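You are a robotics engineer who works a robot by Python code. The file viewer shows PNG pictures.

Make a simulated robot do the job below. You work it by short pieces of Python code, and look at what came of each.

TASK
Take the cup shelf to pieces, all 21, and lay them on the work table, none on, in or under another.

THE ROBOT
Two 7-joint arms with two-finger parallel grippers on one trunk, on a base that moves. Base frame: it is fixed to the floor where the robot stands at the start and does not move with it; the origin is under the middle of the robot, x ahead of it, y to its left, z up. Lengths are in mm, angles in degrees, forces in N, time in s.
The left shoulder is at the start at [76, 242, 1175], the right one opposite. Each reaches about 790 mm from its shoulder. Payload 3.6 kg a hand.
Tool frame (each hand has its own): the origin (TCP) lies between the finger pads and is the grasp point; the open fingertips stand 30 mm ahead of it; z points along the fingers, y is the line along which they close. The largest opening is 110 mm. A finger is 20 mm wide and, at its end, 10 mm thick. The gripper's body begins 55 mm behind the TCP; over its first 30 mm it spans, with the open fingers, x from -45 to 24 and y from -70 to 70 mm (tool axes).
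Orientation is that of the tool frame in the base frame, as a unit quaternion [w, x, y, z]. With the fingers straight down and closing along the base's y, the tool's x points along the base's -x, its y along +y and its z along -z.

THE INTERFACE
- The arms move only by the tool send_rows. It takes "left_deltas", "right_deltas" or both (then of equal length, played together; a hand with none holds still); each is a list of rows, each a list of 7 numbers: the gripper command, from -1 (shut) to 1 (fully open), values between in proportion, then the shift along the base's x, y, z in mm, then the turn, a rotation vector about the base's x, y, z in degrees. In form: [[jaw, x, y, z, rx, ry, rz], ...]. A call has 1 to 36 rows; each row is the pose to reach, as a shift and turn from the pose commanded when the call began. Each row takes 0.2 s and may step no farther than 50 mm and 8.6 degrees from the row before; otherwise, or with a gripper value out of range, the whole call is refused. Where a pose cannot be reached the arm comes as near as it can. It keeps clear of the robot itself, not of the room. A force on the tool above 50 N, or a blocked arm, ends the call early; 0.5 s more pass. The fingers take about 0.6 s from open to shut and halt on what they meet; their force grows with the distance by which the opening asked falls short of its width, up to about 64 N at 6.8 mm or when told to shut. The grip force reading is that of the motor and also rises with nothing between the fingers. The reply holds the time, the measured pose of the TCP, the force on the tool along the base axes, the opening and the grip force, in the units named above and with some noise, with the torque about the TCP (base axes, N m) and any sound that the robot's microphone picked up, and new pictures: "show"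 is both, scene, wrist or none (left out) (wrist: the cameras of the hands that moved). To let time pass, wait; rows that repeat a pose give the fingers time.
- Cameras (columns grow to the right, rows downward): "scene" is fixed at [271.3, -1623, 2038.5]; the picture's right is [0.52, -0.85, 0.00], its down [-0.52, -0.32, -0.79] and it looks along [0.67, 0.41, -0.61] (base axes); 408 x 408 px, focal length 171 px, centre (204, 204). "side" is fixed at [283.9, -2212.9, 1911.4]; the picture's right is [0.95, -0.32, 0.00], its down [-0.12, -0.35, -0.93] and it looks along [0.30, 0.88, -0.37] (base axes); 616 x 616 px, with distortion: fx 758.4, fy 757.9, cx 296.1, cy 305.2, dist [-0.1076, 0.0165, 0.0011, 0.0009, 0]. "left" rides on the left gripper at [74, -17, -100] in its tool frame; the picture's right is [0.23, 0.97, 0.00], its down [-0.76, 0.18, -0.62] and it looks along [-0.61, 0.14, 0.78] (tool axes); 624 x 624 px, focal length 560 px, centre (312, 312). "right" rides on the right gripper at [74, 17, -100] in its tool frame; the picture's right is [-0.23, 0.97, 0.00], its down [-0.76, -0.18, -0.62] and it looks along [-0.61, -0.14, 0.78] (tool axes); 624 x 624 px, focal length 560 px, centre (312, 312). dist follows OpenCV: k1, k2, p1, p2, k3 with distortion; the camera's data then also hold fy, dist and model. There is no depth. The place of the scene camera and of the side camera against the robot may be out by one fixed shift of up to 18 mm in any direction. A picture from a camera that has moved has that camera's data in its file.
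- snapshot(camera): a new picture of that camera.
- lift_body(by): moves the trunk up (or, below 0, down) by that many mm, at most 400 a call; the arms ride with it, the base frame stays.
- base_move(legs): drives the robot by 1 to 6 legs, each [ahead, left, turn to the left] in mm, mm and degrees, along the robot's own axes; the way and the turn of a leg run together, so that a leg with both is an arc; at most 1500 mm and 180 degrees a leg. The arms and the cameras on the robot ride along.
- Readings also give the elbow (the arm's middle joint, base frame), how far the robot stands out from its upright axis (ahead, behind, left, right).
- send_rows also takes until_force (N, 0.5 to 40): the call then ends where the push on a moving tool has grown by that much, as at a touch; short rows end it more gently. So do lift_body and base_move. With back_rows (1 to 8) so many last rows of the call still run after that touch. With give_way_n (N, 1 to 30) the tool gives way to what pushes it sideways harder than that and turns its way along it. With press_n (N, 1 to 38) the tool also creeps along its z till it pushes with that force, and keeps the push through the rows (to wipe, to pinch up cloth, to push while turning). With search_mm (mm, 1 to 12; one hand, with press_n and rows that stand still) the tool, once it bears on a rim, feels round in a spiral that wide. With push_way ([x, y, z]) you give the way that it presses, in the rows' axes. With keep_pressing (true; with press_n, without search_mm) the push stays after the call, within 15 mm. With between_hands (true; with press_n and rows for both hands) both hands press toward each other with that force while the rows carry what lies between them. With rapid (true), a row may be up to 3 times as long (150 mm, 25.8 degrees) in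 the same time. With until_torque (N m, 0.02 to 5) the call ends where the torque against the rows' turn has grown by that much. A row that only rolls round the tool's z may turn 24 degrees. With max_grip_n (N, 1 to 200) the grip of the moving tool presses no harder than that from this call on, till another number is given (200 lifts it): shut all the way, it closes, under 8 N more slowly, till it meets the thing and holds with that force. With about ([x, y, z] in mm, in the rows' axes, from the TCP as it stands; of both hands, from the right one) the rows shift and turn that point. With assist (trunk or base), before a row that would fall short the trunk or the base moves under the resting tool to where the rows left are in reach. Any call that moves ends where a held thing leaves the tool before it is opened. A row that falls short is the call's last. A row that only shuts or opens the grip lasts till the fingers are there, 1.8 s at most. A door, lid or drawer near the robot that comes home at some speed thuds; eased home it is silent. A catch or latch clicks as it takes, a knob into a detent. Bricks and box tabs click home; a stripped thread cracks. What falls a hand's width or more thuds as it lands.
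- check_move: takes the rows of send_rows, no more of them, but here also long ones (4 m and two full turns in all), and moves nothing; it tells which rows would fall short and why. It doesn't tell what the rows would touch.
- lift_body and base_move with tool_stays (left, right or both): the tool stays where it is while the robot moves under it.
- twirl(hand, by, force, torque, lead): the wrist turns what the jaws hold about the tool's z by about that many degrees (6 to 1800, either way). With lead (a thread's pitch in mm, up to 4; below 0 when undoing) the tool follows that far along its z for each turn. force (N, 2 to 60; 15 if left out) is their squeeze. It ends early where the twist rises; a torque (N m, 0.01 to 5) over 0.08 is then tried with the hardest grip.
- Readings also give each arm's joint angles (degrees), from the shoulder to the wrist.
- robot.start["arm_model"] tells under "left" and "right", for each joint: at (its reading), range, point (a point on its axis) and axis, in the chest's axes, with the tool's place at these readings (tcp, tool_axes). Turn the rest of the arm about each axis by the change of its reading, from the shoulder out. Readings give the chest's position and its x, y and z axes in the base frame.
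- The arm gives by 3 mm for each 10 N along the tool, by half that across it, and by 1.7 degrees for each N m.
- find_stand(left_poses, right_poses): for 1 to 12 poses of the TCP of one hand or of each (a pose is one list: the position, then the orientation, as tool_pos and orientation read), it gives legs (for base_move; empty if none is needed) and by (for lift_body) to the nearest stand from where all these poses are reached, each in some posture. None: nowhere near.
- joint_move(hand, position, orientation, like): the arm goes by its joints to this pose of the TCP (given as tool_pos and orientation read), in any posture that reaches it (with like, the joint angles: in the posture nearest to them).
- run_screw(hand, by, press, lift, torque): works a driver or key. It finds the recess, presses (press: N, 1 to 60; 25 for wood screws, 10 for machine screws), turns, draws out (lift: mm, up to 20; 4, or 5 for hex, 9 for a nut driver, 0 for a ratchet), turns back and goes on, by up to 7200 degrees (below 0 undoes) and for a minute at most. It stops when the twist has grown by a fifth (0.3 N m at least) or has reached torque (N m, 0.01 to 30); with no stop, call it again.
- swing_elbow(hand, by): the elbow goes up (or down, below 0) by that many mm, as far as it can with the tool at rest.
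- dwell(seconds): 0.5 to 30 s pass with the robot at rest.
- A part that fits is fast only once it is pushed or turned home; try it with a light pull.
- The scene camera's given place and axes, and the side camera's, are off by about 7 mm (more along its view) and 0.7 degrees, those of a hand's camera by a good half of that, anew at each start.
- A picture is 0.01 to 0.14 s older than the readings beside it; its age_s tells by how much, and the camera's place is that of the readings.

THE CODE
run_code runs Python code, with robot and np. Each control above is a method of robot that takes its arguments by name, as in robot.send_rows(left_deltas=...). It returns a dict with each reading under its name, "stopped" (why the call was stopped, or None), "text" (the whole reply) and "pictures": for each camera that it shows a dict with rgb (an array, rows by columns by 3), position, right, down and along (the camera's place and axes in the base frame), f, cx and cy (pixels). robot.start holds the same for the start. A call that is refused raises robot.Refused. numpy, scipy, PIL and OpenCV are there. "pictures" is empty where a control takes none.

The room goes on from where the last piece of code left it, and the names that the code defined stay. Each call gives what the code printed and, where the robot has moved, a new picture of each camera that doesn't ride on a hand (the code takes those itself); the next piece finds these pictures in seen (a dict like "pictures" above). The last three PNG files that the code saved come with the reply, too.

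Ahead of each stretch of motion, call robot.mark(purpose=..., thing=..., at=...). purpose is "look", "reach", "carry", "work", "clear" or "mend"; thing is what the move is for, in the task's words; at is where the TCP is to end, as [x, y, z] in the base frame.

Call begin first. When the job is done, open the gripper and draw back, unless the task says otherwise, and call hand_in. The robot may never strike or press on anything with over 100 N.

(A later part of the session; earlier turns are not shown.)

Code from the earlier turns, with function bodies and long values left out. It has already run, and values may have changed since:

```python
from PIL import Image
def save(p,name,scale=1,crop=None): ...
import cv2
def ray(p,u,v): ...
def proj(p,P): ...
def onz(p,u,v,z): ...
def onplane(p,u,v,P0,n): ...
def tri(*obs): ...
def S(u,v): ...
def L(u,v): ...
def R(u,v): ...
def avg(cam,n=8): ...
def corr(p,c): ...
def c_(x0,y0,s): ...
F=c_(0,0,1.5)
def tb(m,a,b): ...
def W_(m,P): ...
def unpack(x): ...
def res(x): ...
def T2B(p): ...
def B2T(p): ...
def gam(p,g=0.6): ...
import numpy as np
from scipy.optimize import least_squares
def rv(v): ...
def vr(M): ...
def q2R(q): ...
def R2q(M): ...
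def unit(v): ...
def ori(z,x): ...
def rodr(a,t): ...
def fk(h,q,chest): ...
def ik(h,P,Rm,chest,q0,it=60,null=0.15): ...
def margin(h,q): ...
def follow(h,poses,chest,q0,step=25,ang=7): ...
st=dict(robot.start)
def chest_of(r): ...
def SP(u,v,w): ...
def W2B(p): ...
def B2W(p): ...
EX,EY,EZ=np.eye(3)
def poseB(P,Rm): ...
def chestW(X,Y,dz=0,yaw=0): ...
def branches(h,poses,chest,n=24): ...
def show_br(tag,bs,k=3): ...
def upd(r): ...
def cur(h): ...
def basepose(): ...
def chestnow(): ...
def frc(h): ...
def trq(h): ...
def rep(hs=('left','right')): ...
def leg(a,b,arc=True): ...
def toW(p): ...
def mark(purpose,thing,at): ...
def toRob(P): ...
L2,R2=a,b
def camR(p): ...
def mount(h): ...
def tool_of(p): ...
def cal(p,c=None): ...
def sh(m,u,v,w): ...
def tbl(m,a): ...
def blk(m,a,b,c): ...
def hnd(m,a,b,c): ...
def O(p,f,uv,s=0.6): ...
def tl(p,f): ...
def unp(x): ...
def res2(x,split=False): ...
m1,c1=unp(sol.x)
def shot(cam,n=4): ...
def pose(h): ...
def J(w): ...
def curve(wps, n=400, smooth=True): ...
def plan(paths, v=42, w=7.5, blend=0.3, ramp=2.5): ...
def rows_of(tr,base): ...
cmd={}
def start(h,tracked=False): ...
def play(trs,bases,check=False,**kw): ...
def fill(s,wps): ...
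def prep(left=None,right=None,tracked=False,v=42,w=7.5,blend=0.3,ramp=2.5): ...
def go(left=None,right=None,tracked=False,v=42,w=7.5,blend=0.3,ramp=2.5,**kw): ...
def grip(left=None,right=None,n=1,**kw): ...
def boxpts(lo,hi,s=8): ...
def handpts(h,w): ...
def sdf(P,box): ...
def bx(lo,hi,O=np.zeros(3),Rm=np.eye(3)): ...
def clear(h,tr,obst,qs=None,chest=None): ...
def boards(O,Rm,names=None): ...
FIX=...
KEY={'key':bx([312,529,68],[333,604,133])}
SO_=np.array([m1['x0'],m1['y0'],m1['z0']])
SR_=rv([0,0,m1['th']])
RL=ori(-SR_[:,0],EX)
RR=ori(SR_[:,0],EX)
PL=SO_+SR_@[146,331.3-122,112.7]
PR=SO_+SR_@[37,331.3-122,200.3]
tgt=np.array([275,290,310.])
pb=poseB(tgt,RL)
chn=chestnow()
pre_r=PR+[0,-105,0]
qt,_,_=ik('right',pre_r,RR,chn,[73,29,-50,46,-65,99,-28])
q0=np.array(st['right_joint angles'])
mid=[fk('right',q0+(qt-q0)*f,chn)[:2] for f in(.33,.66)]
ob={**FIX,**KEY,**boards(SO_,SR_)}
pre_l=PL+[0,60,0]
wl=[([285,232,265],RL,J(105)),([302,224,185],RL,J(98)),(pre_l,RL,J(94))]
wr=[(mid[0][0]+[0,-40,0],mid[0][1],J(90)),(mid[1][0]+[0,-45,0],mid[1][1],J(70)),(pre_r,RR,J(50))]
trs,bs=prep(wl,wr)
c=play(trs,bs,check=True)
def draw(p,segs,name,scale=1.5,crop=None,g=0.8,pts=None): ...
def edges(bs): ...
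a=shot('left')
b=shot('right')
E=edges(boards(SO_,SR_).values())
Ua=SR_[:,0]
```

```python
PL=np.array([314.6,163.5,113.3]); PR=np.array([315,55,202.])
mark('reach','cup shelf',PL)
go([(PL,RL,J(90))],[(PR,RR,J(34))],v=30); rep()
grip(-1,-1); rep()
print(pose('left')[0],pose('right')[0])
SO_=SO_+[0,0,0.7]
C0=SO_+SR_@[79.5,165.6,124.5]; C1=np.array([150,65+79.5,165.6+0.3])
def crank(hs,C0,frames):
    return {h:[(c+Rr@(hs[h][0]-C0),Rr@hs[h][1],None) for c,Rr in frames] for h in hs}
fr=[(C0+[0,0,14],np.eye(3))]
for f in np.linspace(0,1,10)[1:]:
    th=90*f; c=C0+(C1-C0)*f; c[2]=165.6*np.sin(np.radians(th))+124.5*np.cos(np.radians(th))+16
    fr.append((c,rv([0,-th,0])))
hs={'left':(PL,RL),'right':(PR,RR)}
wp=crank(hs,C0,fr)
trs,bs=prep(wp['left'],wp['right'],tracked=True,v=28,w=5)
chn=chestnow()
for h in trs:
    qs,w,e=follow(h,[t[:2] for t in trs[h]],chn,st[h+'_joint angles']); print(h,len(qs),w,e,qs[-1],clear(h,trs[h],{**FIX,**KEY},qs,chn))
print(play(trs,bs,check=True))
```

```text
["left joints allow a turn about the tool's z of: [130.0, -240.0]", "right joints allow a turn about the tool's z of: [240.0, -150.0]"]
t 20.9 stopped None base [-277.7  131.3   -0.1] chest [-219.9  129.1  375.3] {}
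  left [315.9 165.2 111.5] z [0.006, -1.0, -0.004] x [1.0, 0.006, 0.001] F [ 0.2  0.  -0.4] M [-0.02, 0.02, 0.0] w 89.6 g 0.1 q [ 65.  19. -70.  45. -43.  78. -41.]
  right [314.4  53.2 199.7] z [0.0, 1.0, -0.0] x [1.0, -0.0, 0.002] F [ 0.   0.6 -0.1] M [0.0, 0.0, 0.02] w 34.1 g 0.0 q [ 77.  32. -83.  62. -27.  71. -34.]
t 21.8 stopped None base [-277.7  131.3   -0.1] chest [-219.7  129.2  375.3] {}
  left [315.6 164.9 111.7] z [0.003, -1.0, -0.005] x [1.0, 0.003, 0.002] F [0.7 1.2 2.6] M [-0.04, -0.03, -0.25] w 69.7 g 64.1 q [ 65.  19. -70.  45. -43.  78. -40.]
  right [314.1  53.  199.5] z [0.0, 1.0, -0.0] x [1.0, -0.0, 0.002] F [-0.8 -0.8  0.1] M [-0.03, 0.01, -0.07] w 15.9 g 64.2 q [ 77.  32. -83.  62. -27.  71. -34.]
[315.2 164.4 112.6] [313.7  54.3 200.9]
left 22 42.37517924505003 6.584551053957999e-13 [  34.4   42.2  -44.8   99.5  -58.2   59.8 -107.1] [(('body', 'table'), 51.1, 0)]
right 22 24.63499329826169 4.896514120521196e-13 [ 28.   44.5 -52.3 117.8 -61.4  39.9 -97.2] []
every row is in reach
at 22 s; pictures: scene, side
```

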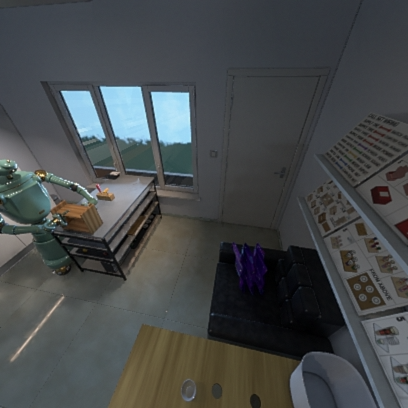

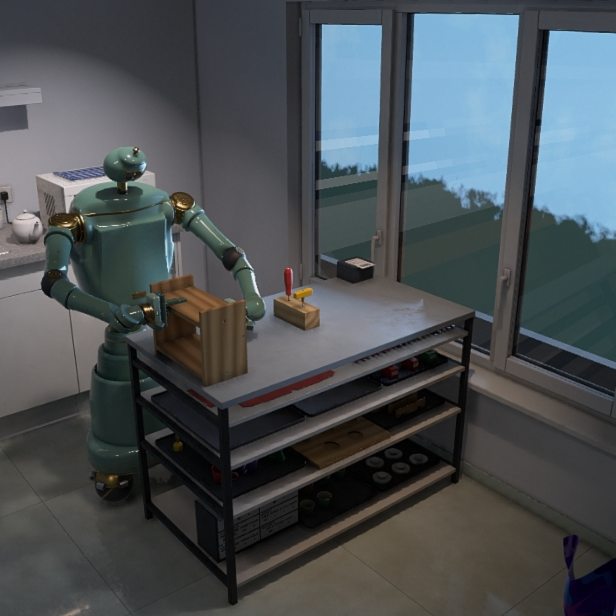

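```python
mark('carry','cup shelf',wp['left'][-1][0])
go([(PL+[0,0,16],RL)],[(PR+[0,0,16],RR)],tracked=True,v=10); rep()
print(pose('left')[0],pose('right')[0])
a=shot('left'); b=shot('right'); E=edges(boards(SO_+[0,0,15.5],SR_).values())
draw(a,E,'l.png',1); draw(b,E,'r.png',1);
```

```text
["left joints allow a turn about the tool's z of: [140.0, -240.0]", "right joints allow a turn about the tool's z of: [240.0, -150.0]"]
t 23.0 stopped None base [-277.7  131.3   -0.1] chest [-218.1  128.1  374.9] {}
  left [317.8 164.6 125.5] z [0.004, -1.0, 0.002] x [1.0, 0.004, -0.014] F [-1.8  0.4 -6.8] M [-0.18, 0.32, -0.06] w 69.7 g 64.3 q [ 66.  20. -69.  49. -43.  76. -37.]
  right [317.6  53.2 215.5] z [0.006, 1.0, -0.008] x [1.0, -0.006, -0.014] F [  2.6   0.  -15.9] M [-0.23, 0.37, -0.14] w 15.9 g 63.8 q [ 79.  33. -83.  65. -26.  69. -31.]
[317.4 164.  126.4] [316.8  54.4 214.9]
at 23 s; pictures: scene, side, l.png, r.png
```

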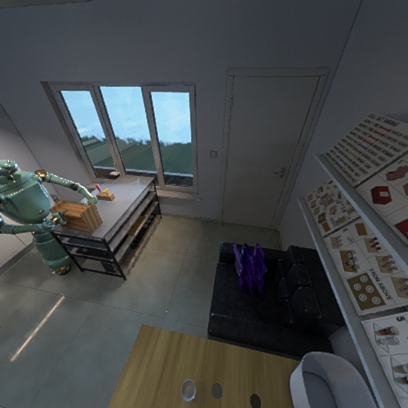

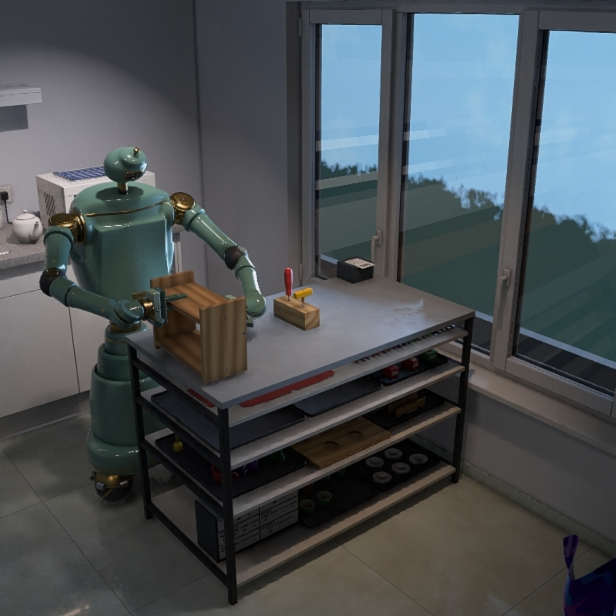

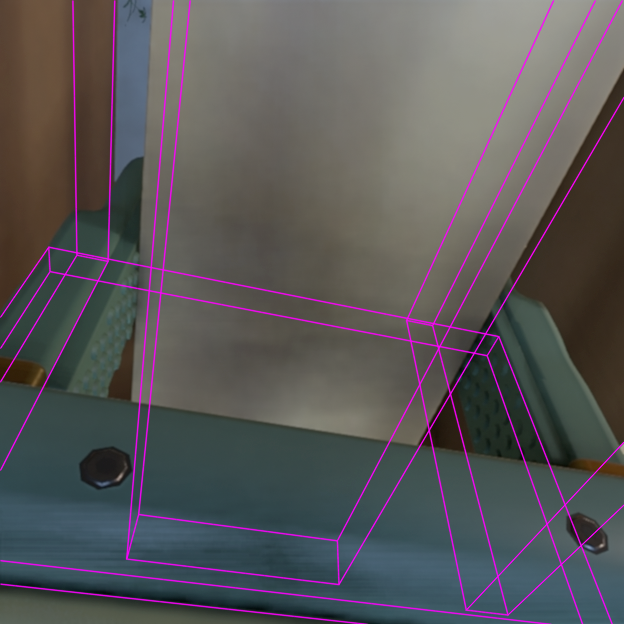

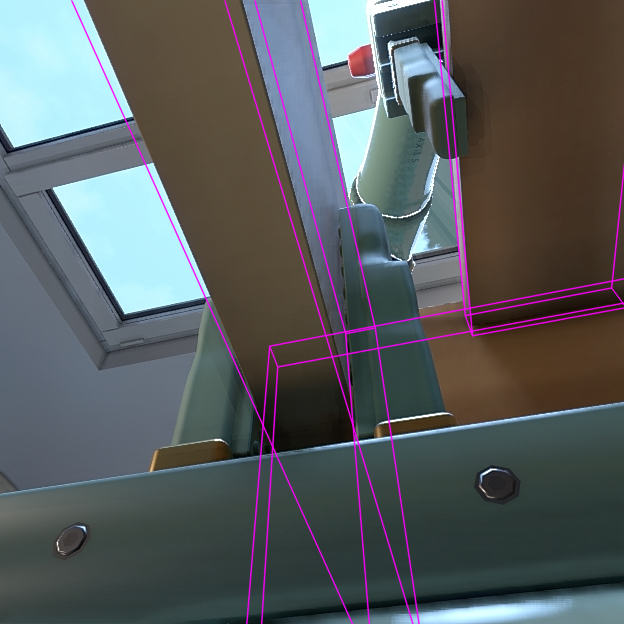

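```python
trs,bs=prep(wp['left'][1:],wp['right'][1:],tracked=True,v=26,w=5)
play(trs,bs); rep()
for h in('left','right'):
    p,Rm=pose(h); print(p,cmd[h][0],vr(Rm@cmd[h][1].T).round(2).tolist())
s=shot('side'); SRa=rv([0,-90,0])@SR_; SOa=fr[-1][0]+rv([0,-90,0])@(SO_-C0)
draw(s,edges(boards(SOa,SRa).values()),'a.png',4,(60,200,320,420));
```

```text
["left joints allow a turn about the tool's z of: [70.0, -350.0]", "right joints allow a turn about the tool's z of: [360.0, -80.0]"]
t 27.7 stopped None base [-277.8  131.2   -0.1] chest [-220.2  129.4  375.4] {}
  left [162.4 211.9 133.2] z [-0.002, -1.0, 0.019] x [0.015, 0.019, 1.0] F [-3.5 -1.  -8.4] M [-0.36, 0.59, 0.0] w 69.7 g 64.2 q [  36.   43.  -48.   99.  -54.   59. -109.]
  right [ 74.4 101.2 136. ] z [0.011, 1.0, -0.002] x [0.015, 0.002, 1.0] F [  2.5  -0.2 -15.9] M [0.1, 0.66, -0.28] w 15.9 g 64.1 q [  37.   49.  -64.  118.  -45.   33. -107.]
[161.9 212.5 134.9] [161.2 210.9 137.6] [-0.7, 0.89, 0.04]
[ 73.7 102.7 136.8] [ 72.5 102.4 138. ] [0.0, 0.86, -0.52]
at 28 s; pictures: scene, side, a.png
```

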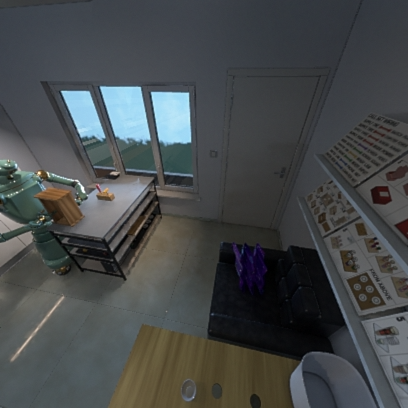

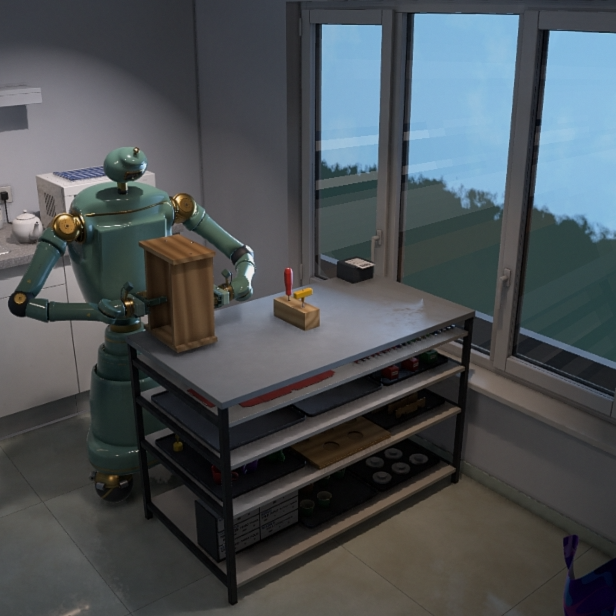

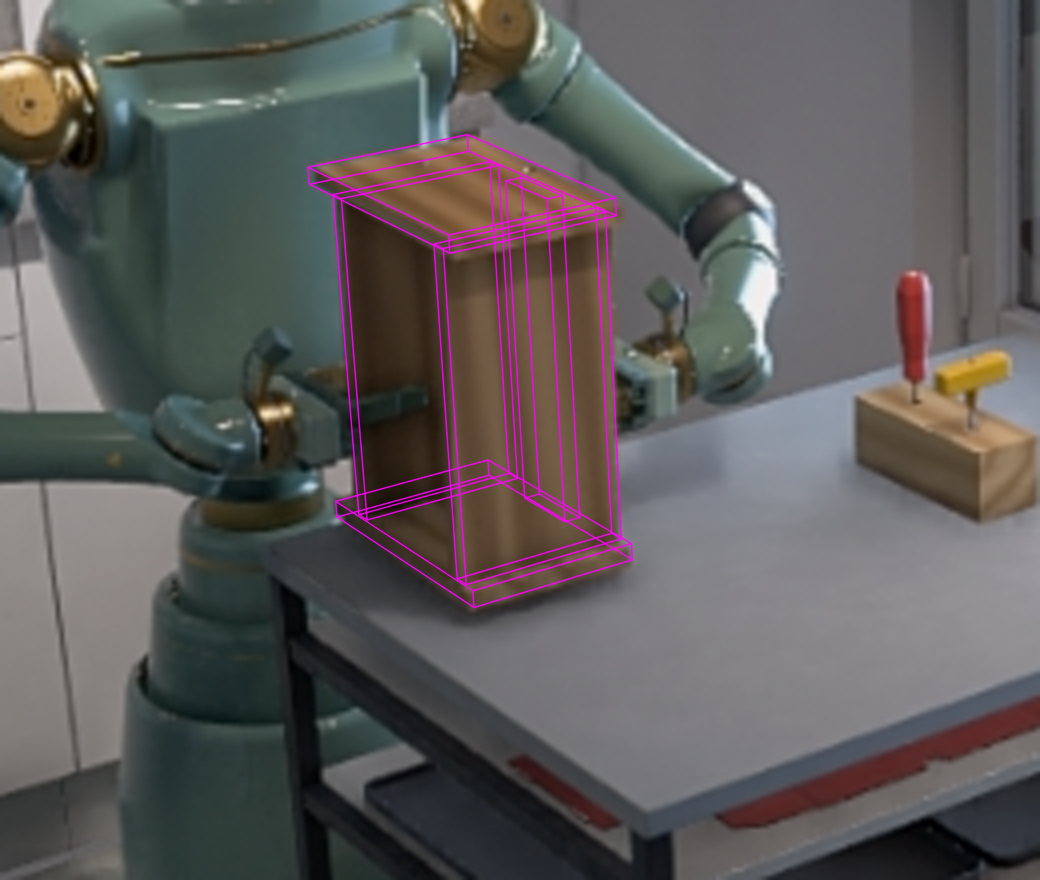

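```python
mark('carry','cup shelf',cmd['left'][0]-[0,0,16])
go([(cmd['left'][0]-[0,0,16],)],[(cmd['right'][0]-[0,0,16],)],tracked=True,v=4,ramp=2); rep()
for h in('left','right'):
    p,Rm=pose(h); print(p,cmd[h][0],vr(Rm@cmd[h][1].T).round(2).tolist())
```

```text
["left joints allow a turn about the tool's z of: [60.0, -350.0]", "right joints allow a turn about the tool's z of: [360.0, -70.0]"]
t 29.6 stopped None base [-277.8  131.2   -0.1] chest [-219.7  130.7  374.9] {}
  left [163.7 211.  120.2] z [0.002, -1.0, 0.016] x [0.001, 0.016, 1.0] F [-3.5  1.9 -3.5] M [-0.27, 0.16, -0.03] w 69.7 g 64.5 q [  36.   43.  -49.   96.  -53.   60. -113.]
  right [ 72.  102.1 121.4] z [0.012, 1.0, 0.0] x [0.001, -0.0, 1.0] F [  2.1  -1.4 -12.8] M [0.28, 0.4, -0.38] w 15.9 g 64.4 q [  35.   48.  -64.  115.  -45.   35. -110.]
[161.6 211.9 121.3] [161.2 210.9 121.6] [-0.6, 0.19, -0.07]
[ 73.8 102.7 121.6] [ 72.5 102.4 122. ] [0.17, 0.24, -0.72]
at 30 s; pictures: scene, side
```

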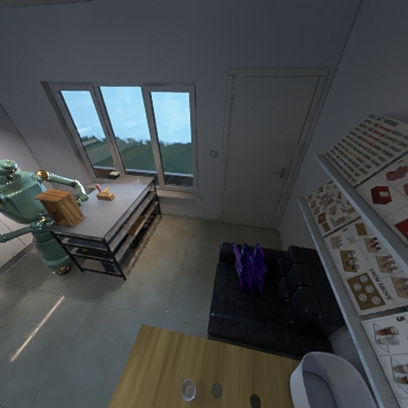

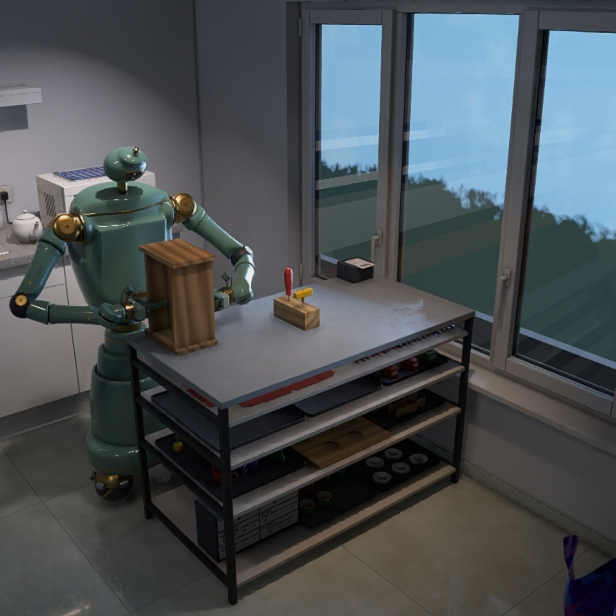

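```python
go([(cmd['left'][0]-[0,0,2],)],[(cmd['right'][0]-[0,0,3],)],tracked=True,v=2,ramp=1); rep()
for h in('left','right'):
    p,Rm=pose(h); print(p,cmd[h][0],vr(Rm@cmd[h][1].T).round(2).tolist())
```

```text
["left joints allow a turn about the tool's z of: [60.0, -350.0]", "right joints allow a turn about the tool's z of: [360.0, -70.0]"]
t 30.6 stopped None base [-277.8  131.2   -0.1] chest [-220.   130.6  375. ] {}
  left [163.6 212.8 119.2] z [-0.003, -1.0, 0.012] x [-0.005, 0.012, 1.0] F [-3.  -0.7 -1.3] M [0.2, 0.13, -0.08] w 69.7 g 64.0 q [  36.   42.  -49.   96.  -53.   60. -113.]
  right [ 73.3 100.4 118.8] z [0.012, 1.0, 0.004] x [-0.002, -0.004, 1.0] F [ 1.7 -2.4 -9.5] M [-0.19, 0.24, -0.27] w 15.9 g 63.7 q [  34.   47.  -63.  115.  -45.   35. -111.]
[161.6 211.1 120.1] [161.2 210.9 119.6] [-0.47, -0.19, -0.02]
[ 73.  101.9 118.7] [ 72.5 102.4 119. ] [0.36, -0.08, -0.72]
at 31 s; pictures: scene, side
```

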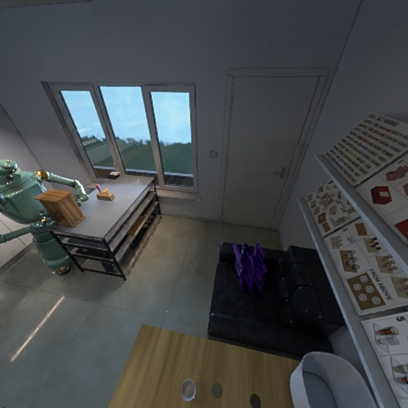

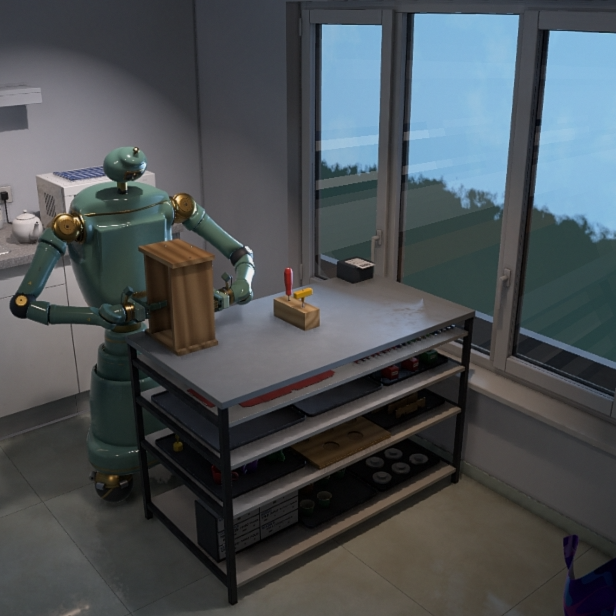

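```python
SOa=C1+rv([0,-90,0])@(SO_-C0)
a=shot('left'); b=shot('right'); E=edges(boards(SOa,SRa).values())
draw(a,E,'l.png',1.5,g=.6); draw(b,E,'r.png',1.5,g=.6);
```

```text
at 31 s; pictures: l.png, r.png
```

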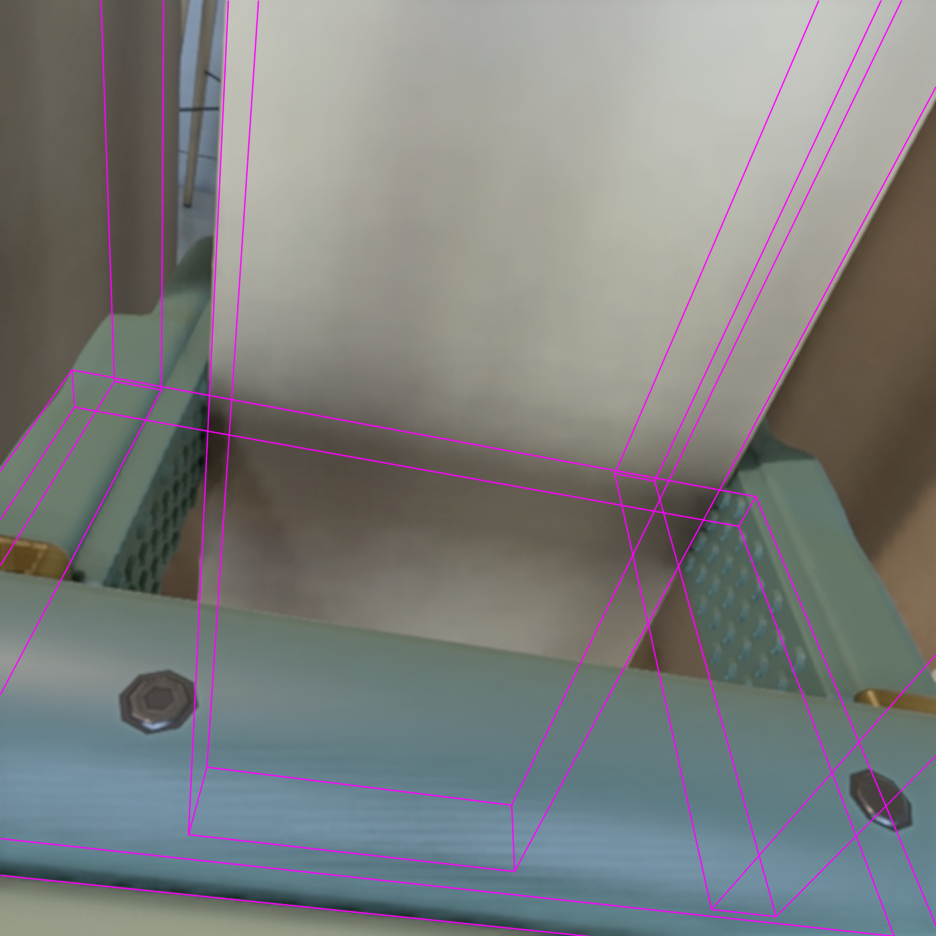

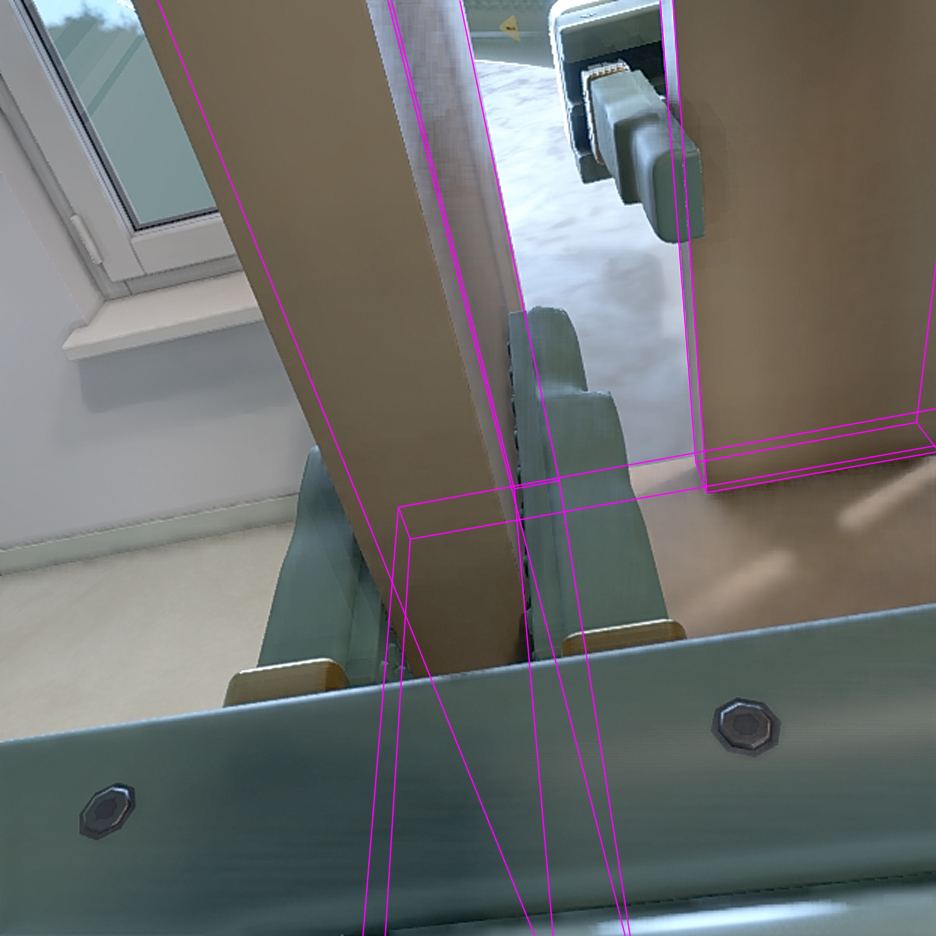

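```python
mark('clear','cup shelf',[163,265,130])
go([(cmd['left'][0]-[0,0,1],None,J(92))],[(cmd['right'][0]-[0,0,3],)],tracked=True,v=1.5,ramp=1); rep()
RK=ori(-EZ,EX); R0_=cmd['left'][1]
def sl(Ra,Rb,f): return rv(vr(Rb@Ra.T)*f)@Ra
KP=np.array([322.5,566.6,122])
wl=[([163,268,128],R0_,J(94)),([215,330,225],sl(R0_,RK,.35),J(100)),([295,450,275],sl(R0_,RK,.8),1),([322,555,235],RK,1),(KP+[0,0,62],RK,1)]
trs,bs=prep(wl); chn=chestnow()
ob={**FIX,**KEY,**boards(SOa,SRa)}
for h in trs:
    qs,w,e=follow(h,[t[:2] for t in trs[h]],chn,st[h+'_joint angles']); print(h,len(qs),w,e,qs[-1],clear(h,trs[h][3:],ob,qs[3:],chn))
print(play(trs,bs,check=True))
```

```text
["left joints allow a turn about the tool's z of: [60.0, -350.0]", "right joints allow a turn about the tool's z of: [360.0, -70.0]"]
t 32.2 stopped None base [-277.8  131.2   -0.1] chest [-219.9  130.3  374.9] {}
  left [163.5 213.1 117. ] z [-0.002, -1.0, 0.007] x [-0.005, 0.007, 1.0] F [-0.3 -0.1 -0.4] M [-0.02, 0.01, -0.03] w 91.9 g 0.0 q [  36.   42.  -49.   96.  -54.   60. -114.]
  right [ 71.8 100.1 118.3] z [0.016, 1.0, 0.013] x [-0.002, -0.013, 1.0] F [ 4.3 -2.6 -1.3] M [0.42, 0.14, -0.29] w 15.9 g 64.0 q [  34.   47.  -63.  115.  -45.   36. -112.]
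left 22 31.60145647991432 5.73583224165247e-13 [ 105.5   46.6 -103.4   55.6 -113.7  103.2  -24.1] [(('finger', 'rail'), 26.2, 0), (('finger', 'key'), 27.3, 18), (('finger', 'bot'), 35.0, 0), (('body', 'driver'), 37.3, 18), (('finger', 'top'), 44.5, 0), (('arm', 'driver'), 50.0, 2)]
every row is in reach
at 32 s; pictures: scene, side
```

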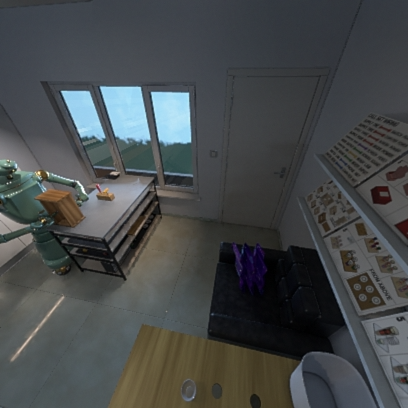

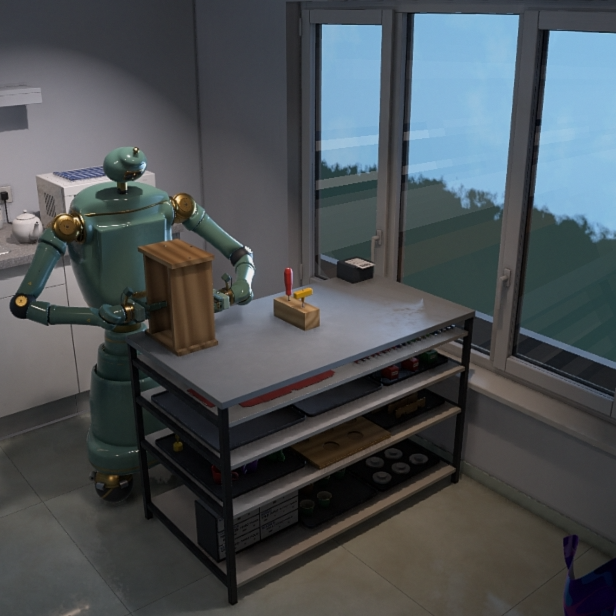

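```python
mark('reach','hex key',KP)
pr_=pose('right'); print(pr_[0]-cmd['right'][0],vr(pr_[1]@cmd['right'][1].T))
tR=(cmd['right'][0]+[0.7,-0.7,-0.3],pr_[1])
trs,bs=prep(wl,[tR]*len(wl),tracked=('right',))
play(trs,bs); rep()
a=shot('left',8); K1=a
mk=m1
hb=(np.array([m1['khx'],m1['khy'],(m1['kz0']+m1['kz1'])/2]),rv([0,0,m1['kth']]),np.array([m1['kw'],m1['kl'],(m1['kz1']-m1['kz0'])/2]))
draw(a,edges([hb,FIX['block']]),'l.png',1.5,pts=[[m1['kx'],m1['ky'],67]]);
```

```text
[1.3 1.2 1.8] [ 0.7 -0.1 -0.8]
["left joints allow a turn about the tool's z of: [150.0, -210.0]", "right joints allow a turn about the tool's z of: [360.0, -70.0]"]
t 37.3 stopped None base [-277.8  131.2   -0.1] chest [-220.5  130.3  375.3] {}
  left [323.  567.9 185.1] z [-0.001, 0.002, -1.0] x [1.0, -0.008, -0.001] F [-1.8 -0.4  0.6] M [-0.03, 0.02, -0.02] w 108.7 g 0.0 q [  99.   47.  -90.   55. -126.  110.  -28.]
  right [ 73.1 100.  117.8] z [0.015, 1.0, 0.016] x [-0.001, -0.016, 1.0] F [-0.8  0.1  1.8] M [0.96, 0.09, -0.24] w 16.0 g 63.8 q [  33.   47.  -62.  114.  -44.   36. -112.]
at 37 s; pictures: scene, side, l.png
```

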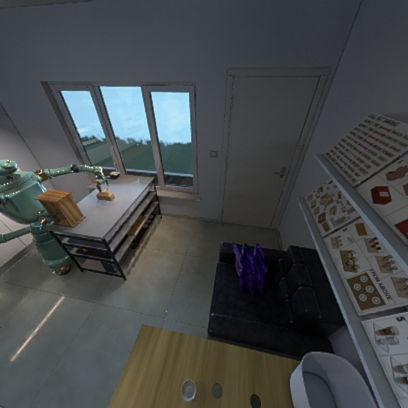

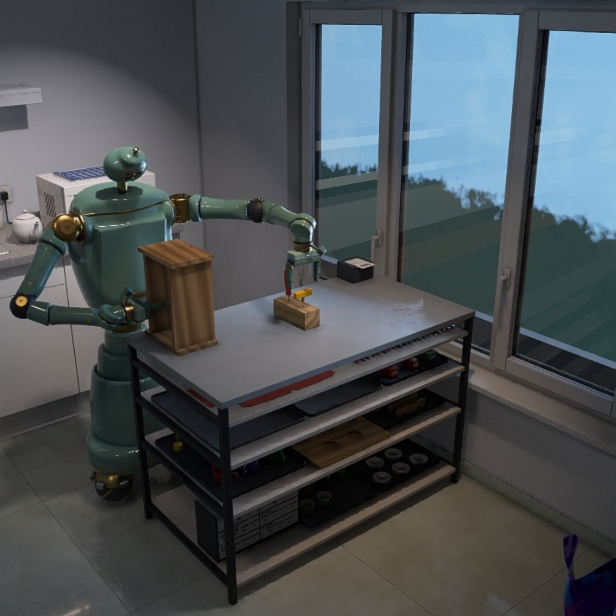

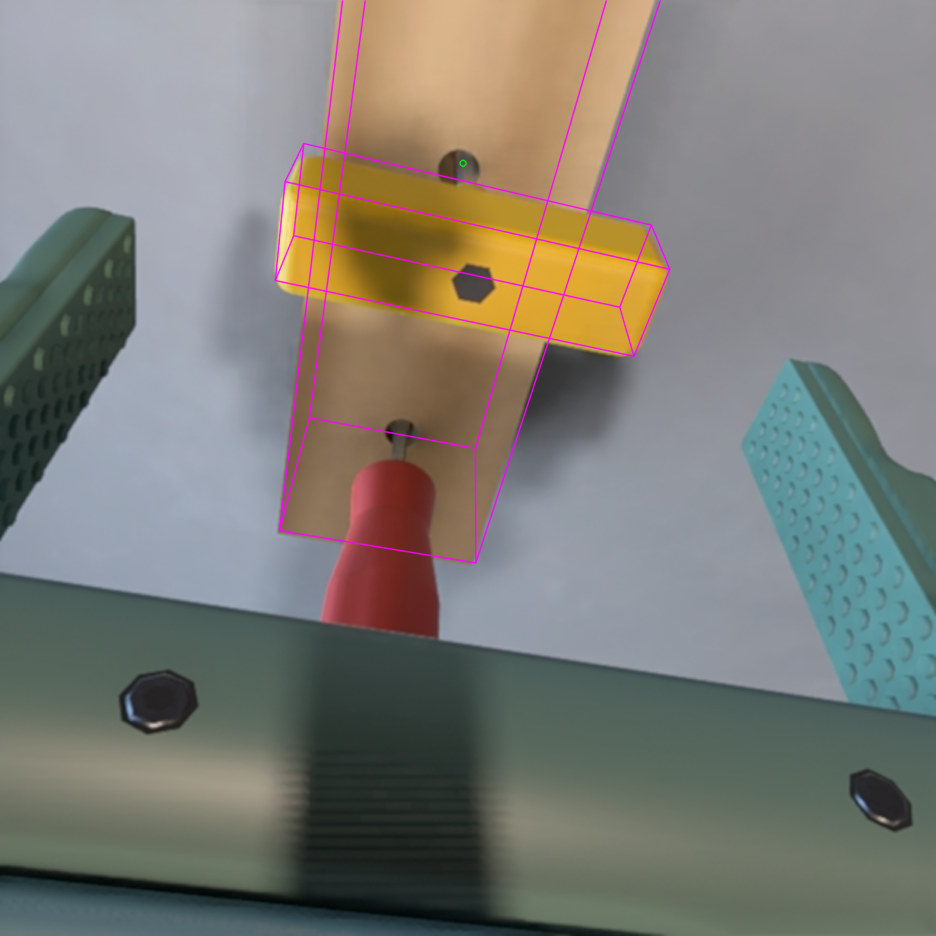

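```python
save(gam(K1,.7),'a.png',5,(175,85,455,245))
save(gam(K1,.55),'b.png',20,(285,92,330,132))
save(gam(L2,.7),'c.png',10,(495,200,620,285))
print(pose('right')[0]-cmd['right'][0],vr(pose('right')[1]@cmd['right'][1].T).round(2).tolist())
```

```text
[-0.3  1.   3. ] [0.28, 0.1, -0.1]
at 37 s; pictures: a.png, b.png, c.png
```

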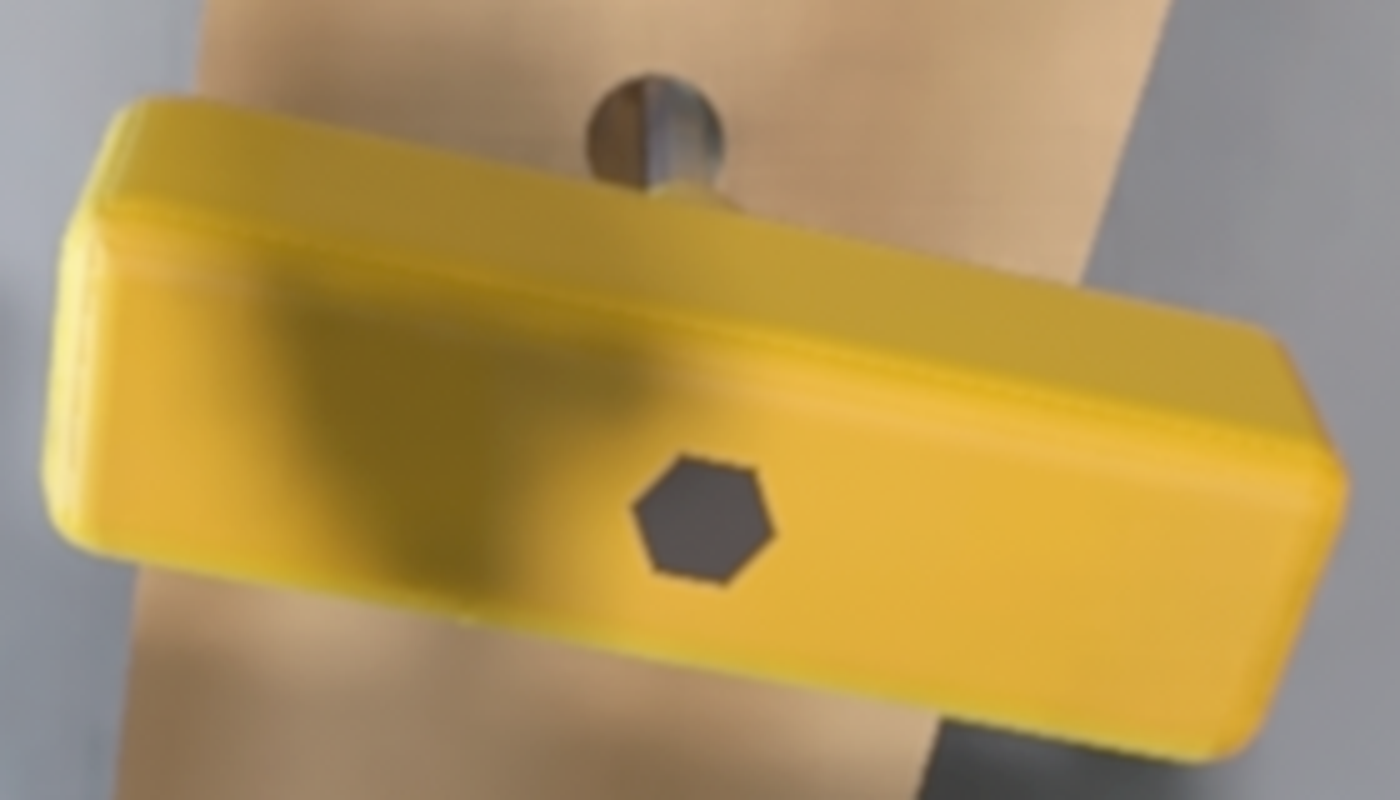

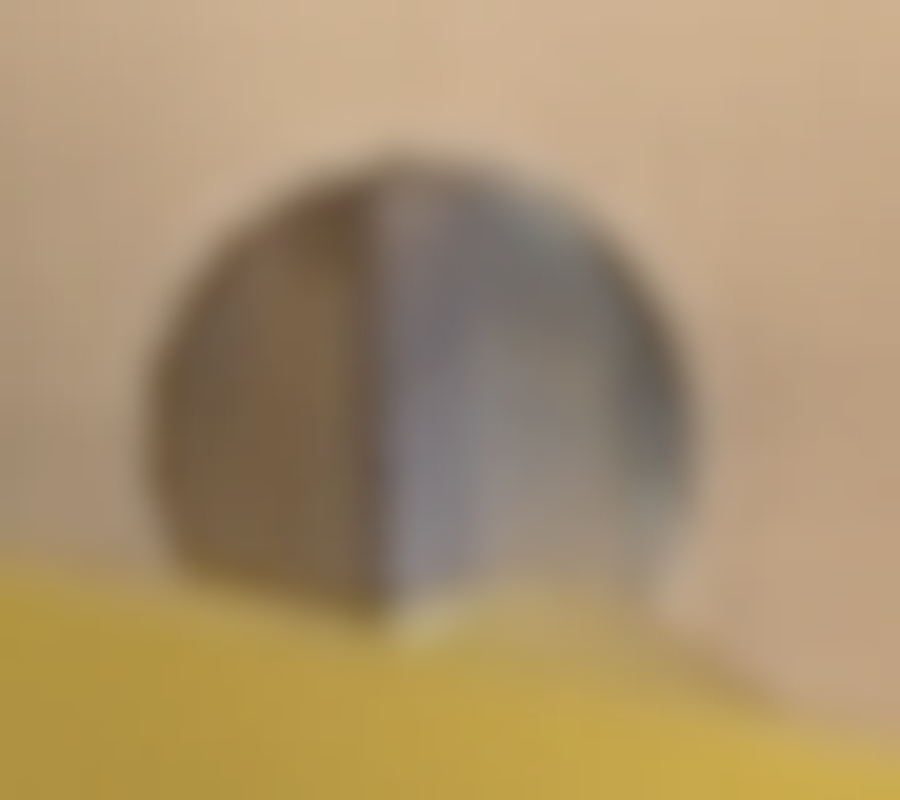

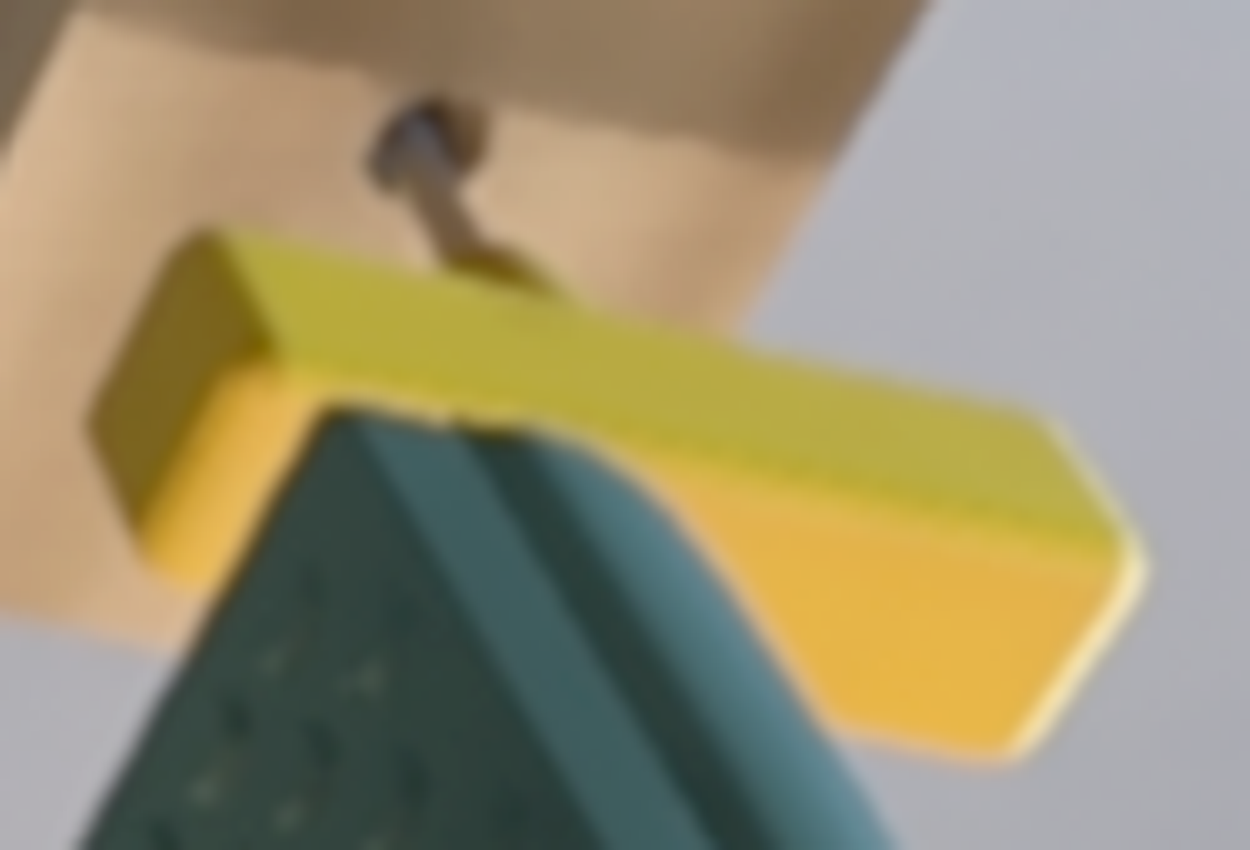

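```python
L2c=cal(L2)
ka=c_(175,85,5); kb=c_(285,92,20); kc=c_(495,200,10)
sil=[(K1,ka(*uv)) for uv in[(250,108),(600,183),(900,247),(1230,320),(95,175),(58,280),(48,420),(150,562),(500,630),(1150,755),(1310,395),(1320,570),(1275,690)]]+[(L2c,kc(*uv)) for uv in[(300,248),(700,338),(1000,407),(160,275),(110,375),(115,485),(900,745),(980,762),(1100,485),(1105,645),(1060,715)]]
axp=[(K1,kb(505,300)),(K1,kb(512,560)),(L2c,kc(420,160)),(L2c,kc(465,240))]
HOLE,e=tri((K1,*kb(425,435)),(L2c,*kc(428,147))); print('hole',HOLE,e)
def kres(x):
    c=x[:3]; Rm=rv(x[3:6]); hf=x[6:9]; r_=x[9]; out=[]
    for p,uv in sil:
        o,d=ray(p,*uv); t0=(c-o)@d; X=o+np.outer(t0+np.linspace(-45,45,361),d); out.append((sdf(X,(c,Rm,hf-r_)).min()-r_)/.3)
    for p,uv in axp:
        o,d=ray(p,*uv); n=unit(np.cross(d,Rm[:,2])); out.append((c-o)@n/.25)
    out+=list((proj(K1,c+Rm[:,2]*(hf[2]+.2))-ka(704,521))/.7); out.append((r_-3)/1)
    return np.array(out)
s_=least_squares(kres,[322.7,566.4,122,0,0,0,10,36.5,10.5,3]); print(s_.x.round(2).tolist(),s_.fun)
cov=np.linalg.inv(s_.jac.T@s_.jac); print(np.sqrt(np.diag(cov)).round(2).tolist())
kx=s_.x; KR=rv(kx[3:6]); print('axis at mouth',kx[:3]-KR[:,2]*(kx[2]-HOLE[2]))
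```

```text
hole [320.5 568.5  68.6] [0.7 0.7]
[322.04, 565.96, 122.9, 2.15, -0.44, -0.25, 10.56, 37.52, 11.51, 3.45] [-0.6 -0.4 -0.2 -0.4 -0.6  1.2  0.6  0.8  1.1  1.5 -1.  -1.6 -0.7 -2.2 -0.6  0.2  2.1  1.6  1.3  1.   0.6 -1.  -1.4 -1.1  0.  -0.9  0.2 -0.4  1.2  0.2  0.5]
[0.1, 0.1, 0.18, 0.27, 0.4, 0.23, 0.24, 0.2, 0.34, 0.7]
axis at mouth [322.5 568.   68.6]
at 37 s; pictures: none, as the robot has not moved
```

```python
KP=kx[:3].copy(); RKg=rv([2.1,-0.1,-0.25])@RK
mark('reach','hex key',KP)
go([(KP-RKg[:,2]*25,RKg,J(100)),(KP,RKg,J(90))],v=22); 
print(pose('left')[0]-KP,vr(pose('left')[1]@RKg.T).round(2).tolist())
grip(left=-1); rep()
KG=pose('left'); print(KG[0]-KP,vr(KG[1]@RKg.T).round(2).tolist())
a=shot('left',8); K2=a; save(gam(a,.8),'l.png',1.5)
```

```text
["left joints allow a turn about the tool's z of: [150.0, -210.0]"]
[-0.8  0.3  1. ] [-0.08, -0.03, 0.04]
t 41.0 stopped None base [-277.7  131.3   -0.1] chest [-220.8  130.2  375.4] {}
  left [323.2 568.  122.6] z [0.001, 0.037, -0.999] x [1.0, -0.003, 0.001] F [-0.1 -0.4  3.3] M [0.01, 0.02, -0.01] w 75.2 g 64.0 q [  92.   46.  -88.   55. -126.  102.  -23.]
  right [ 73.   99.8 117.5] z [0.013, 1.0, 0.015] x [-0.003, -0.015, 1.0] F [-0.8  3.   2.1] M [-0.52, 0.48, -0.29] w 16.0 g 63.8 q [  33.   47.  -62.  114.  -45.   36. -113.]
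[-0.8  0.2  1.2] [-0.05, 0.02, 0.09]
at 41 s; pictures: scene, side, l.png
```

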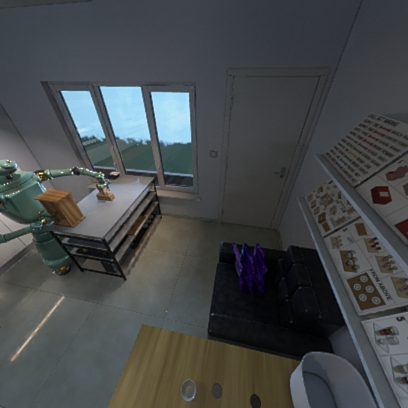

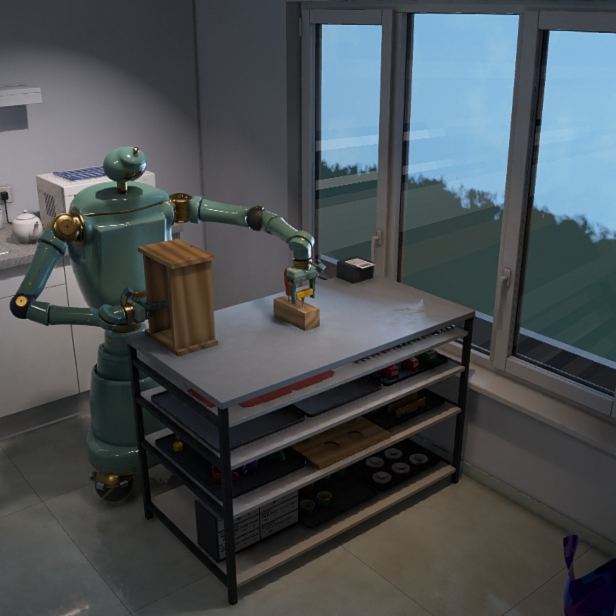

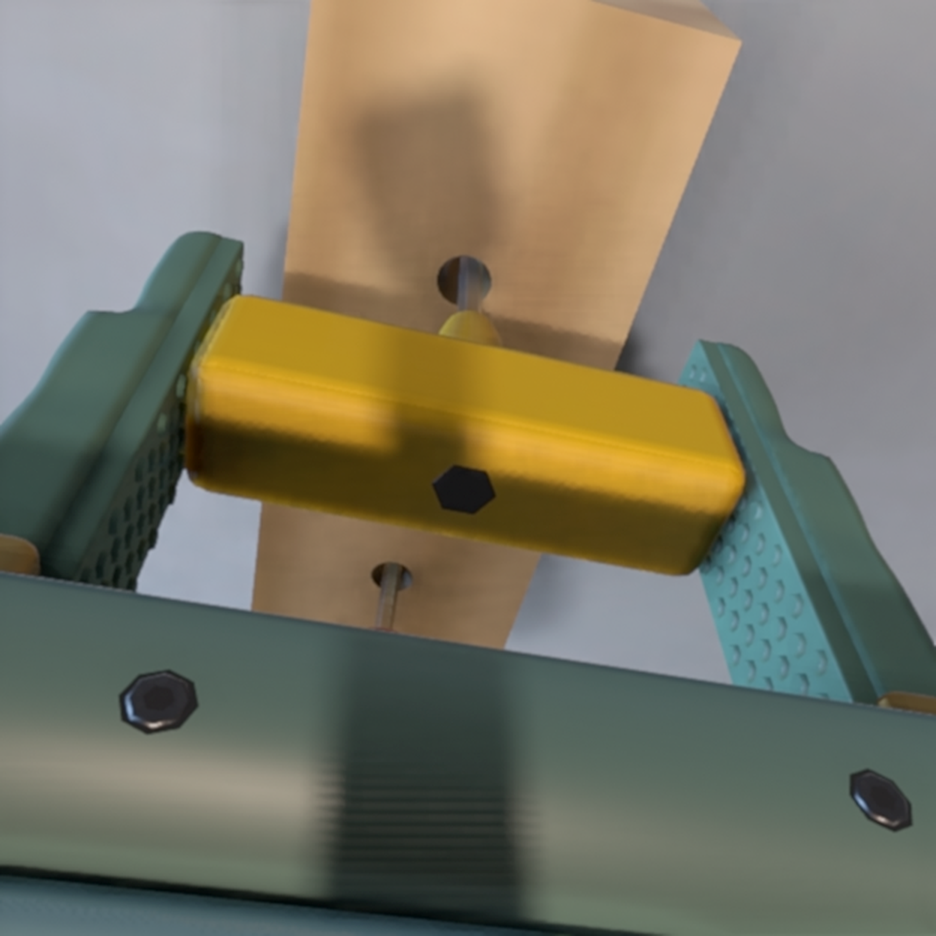

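```python
mark('carry','hex key',KP+[0,0,100])
r0=pose('right')
r=upd(robot.lift_body(by=100,tool_stays='right')); rep(); print(st['chest axes'],st['trunk travel left (down, up)'])
print(pose('right')[0]-r0[0],vr(pose('right')[1]@r0[1].T).round(2).tolist()); print(pose('left')[0]-KG[0],vr(pose('left')[1]@KG[1].T).round(2).tolist())
a=shot('left',8); K3=a; save(gam(a,.8),'l.png',1.5); save(gam(a,.7),'a.png',10,(270,90,360,240))
s=shot('side',12); S3=s; save(gam(s,.7),'b.png',10,(265,220,345,335))
```

```text
t 43.3 stopped None base [-277.7  131.3   -0.1] chest [-248.3  129.8  475.2] {}
  left [323.3 567.  220.7] z [0.01, 0.039, -0.999] x [1.0, -0.003, 0.01] F [-0.4  1.  -1. ] M [-0.0, -0.01, -0.01] w 75.2 g 64.3 q [  90.   37.  -97.   39. -116.   97.  -28.]
  right [ 73.   99.7 117.4] z [0.013, 1.0, 0.026] x [-0.002, -0.026, 1.0] F [-0.2 -1.6  6.6] M [0.46, 0.21, 0.23] w 16.0 g 63.9 q [  26.   36.  -62.   89.  -44.   53. -133.]
[[0.3368, -0.9383, -0.078], [0.9412, 0.3378, 0.0], [0.0263, -0.0735, 0.9969]] [-391.0, 372.0]
[-0.5 -0.5 -0.4] [0.42, -0.08, 0.06]
[ 0.9  0.2 97.1] [0.17, -0.35, -0.05]
at 43 s; pictures: scene, side, l.png, a.png, b.png
```

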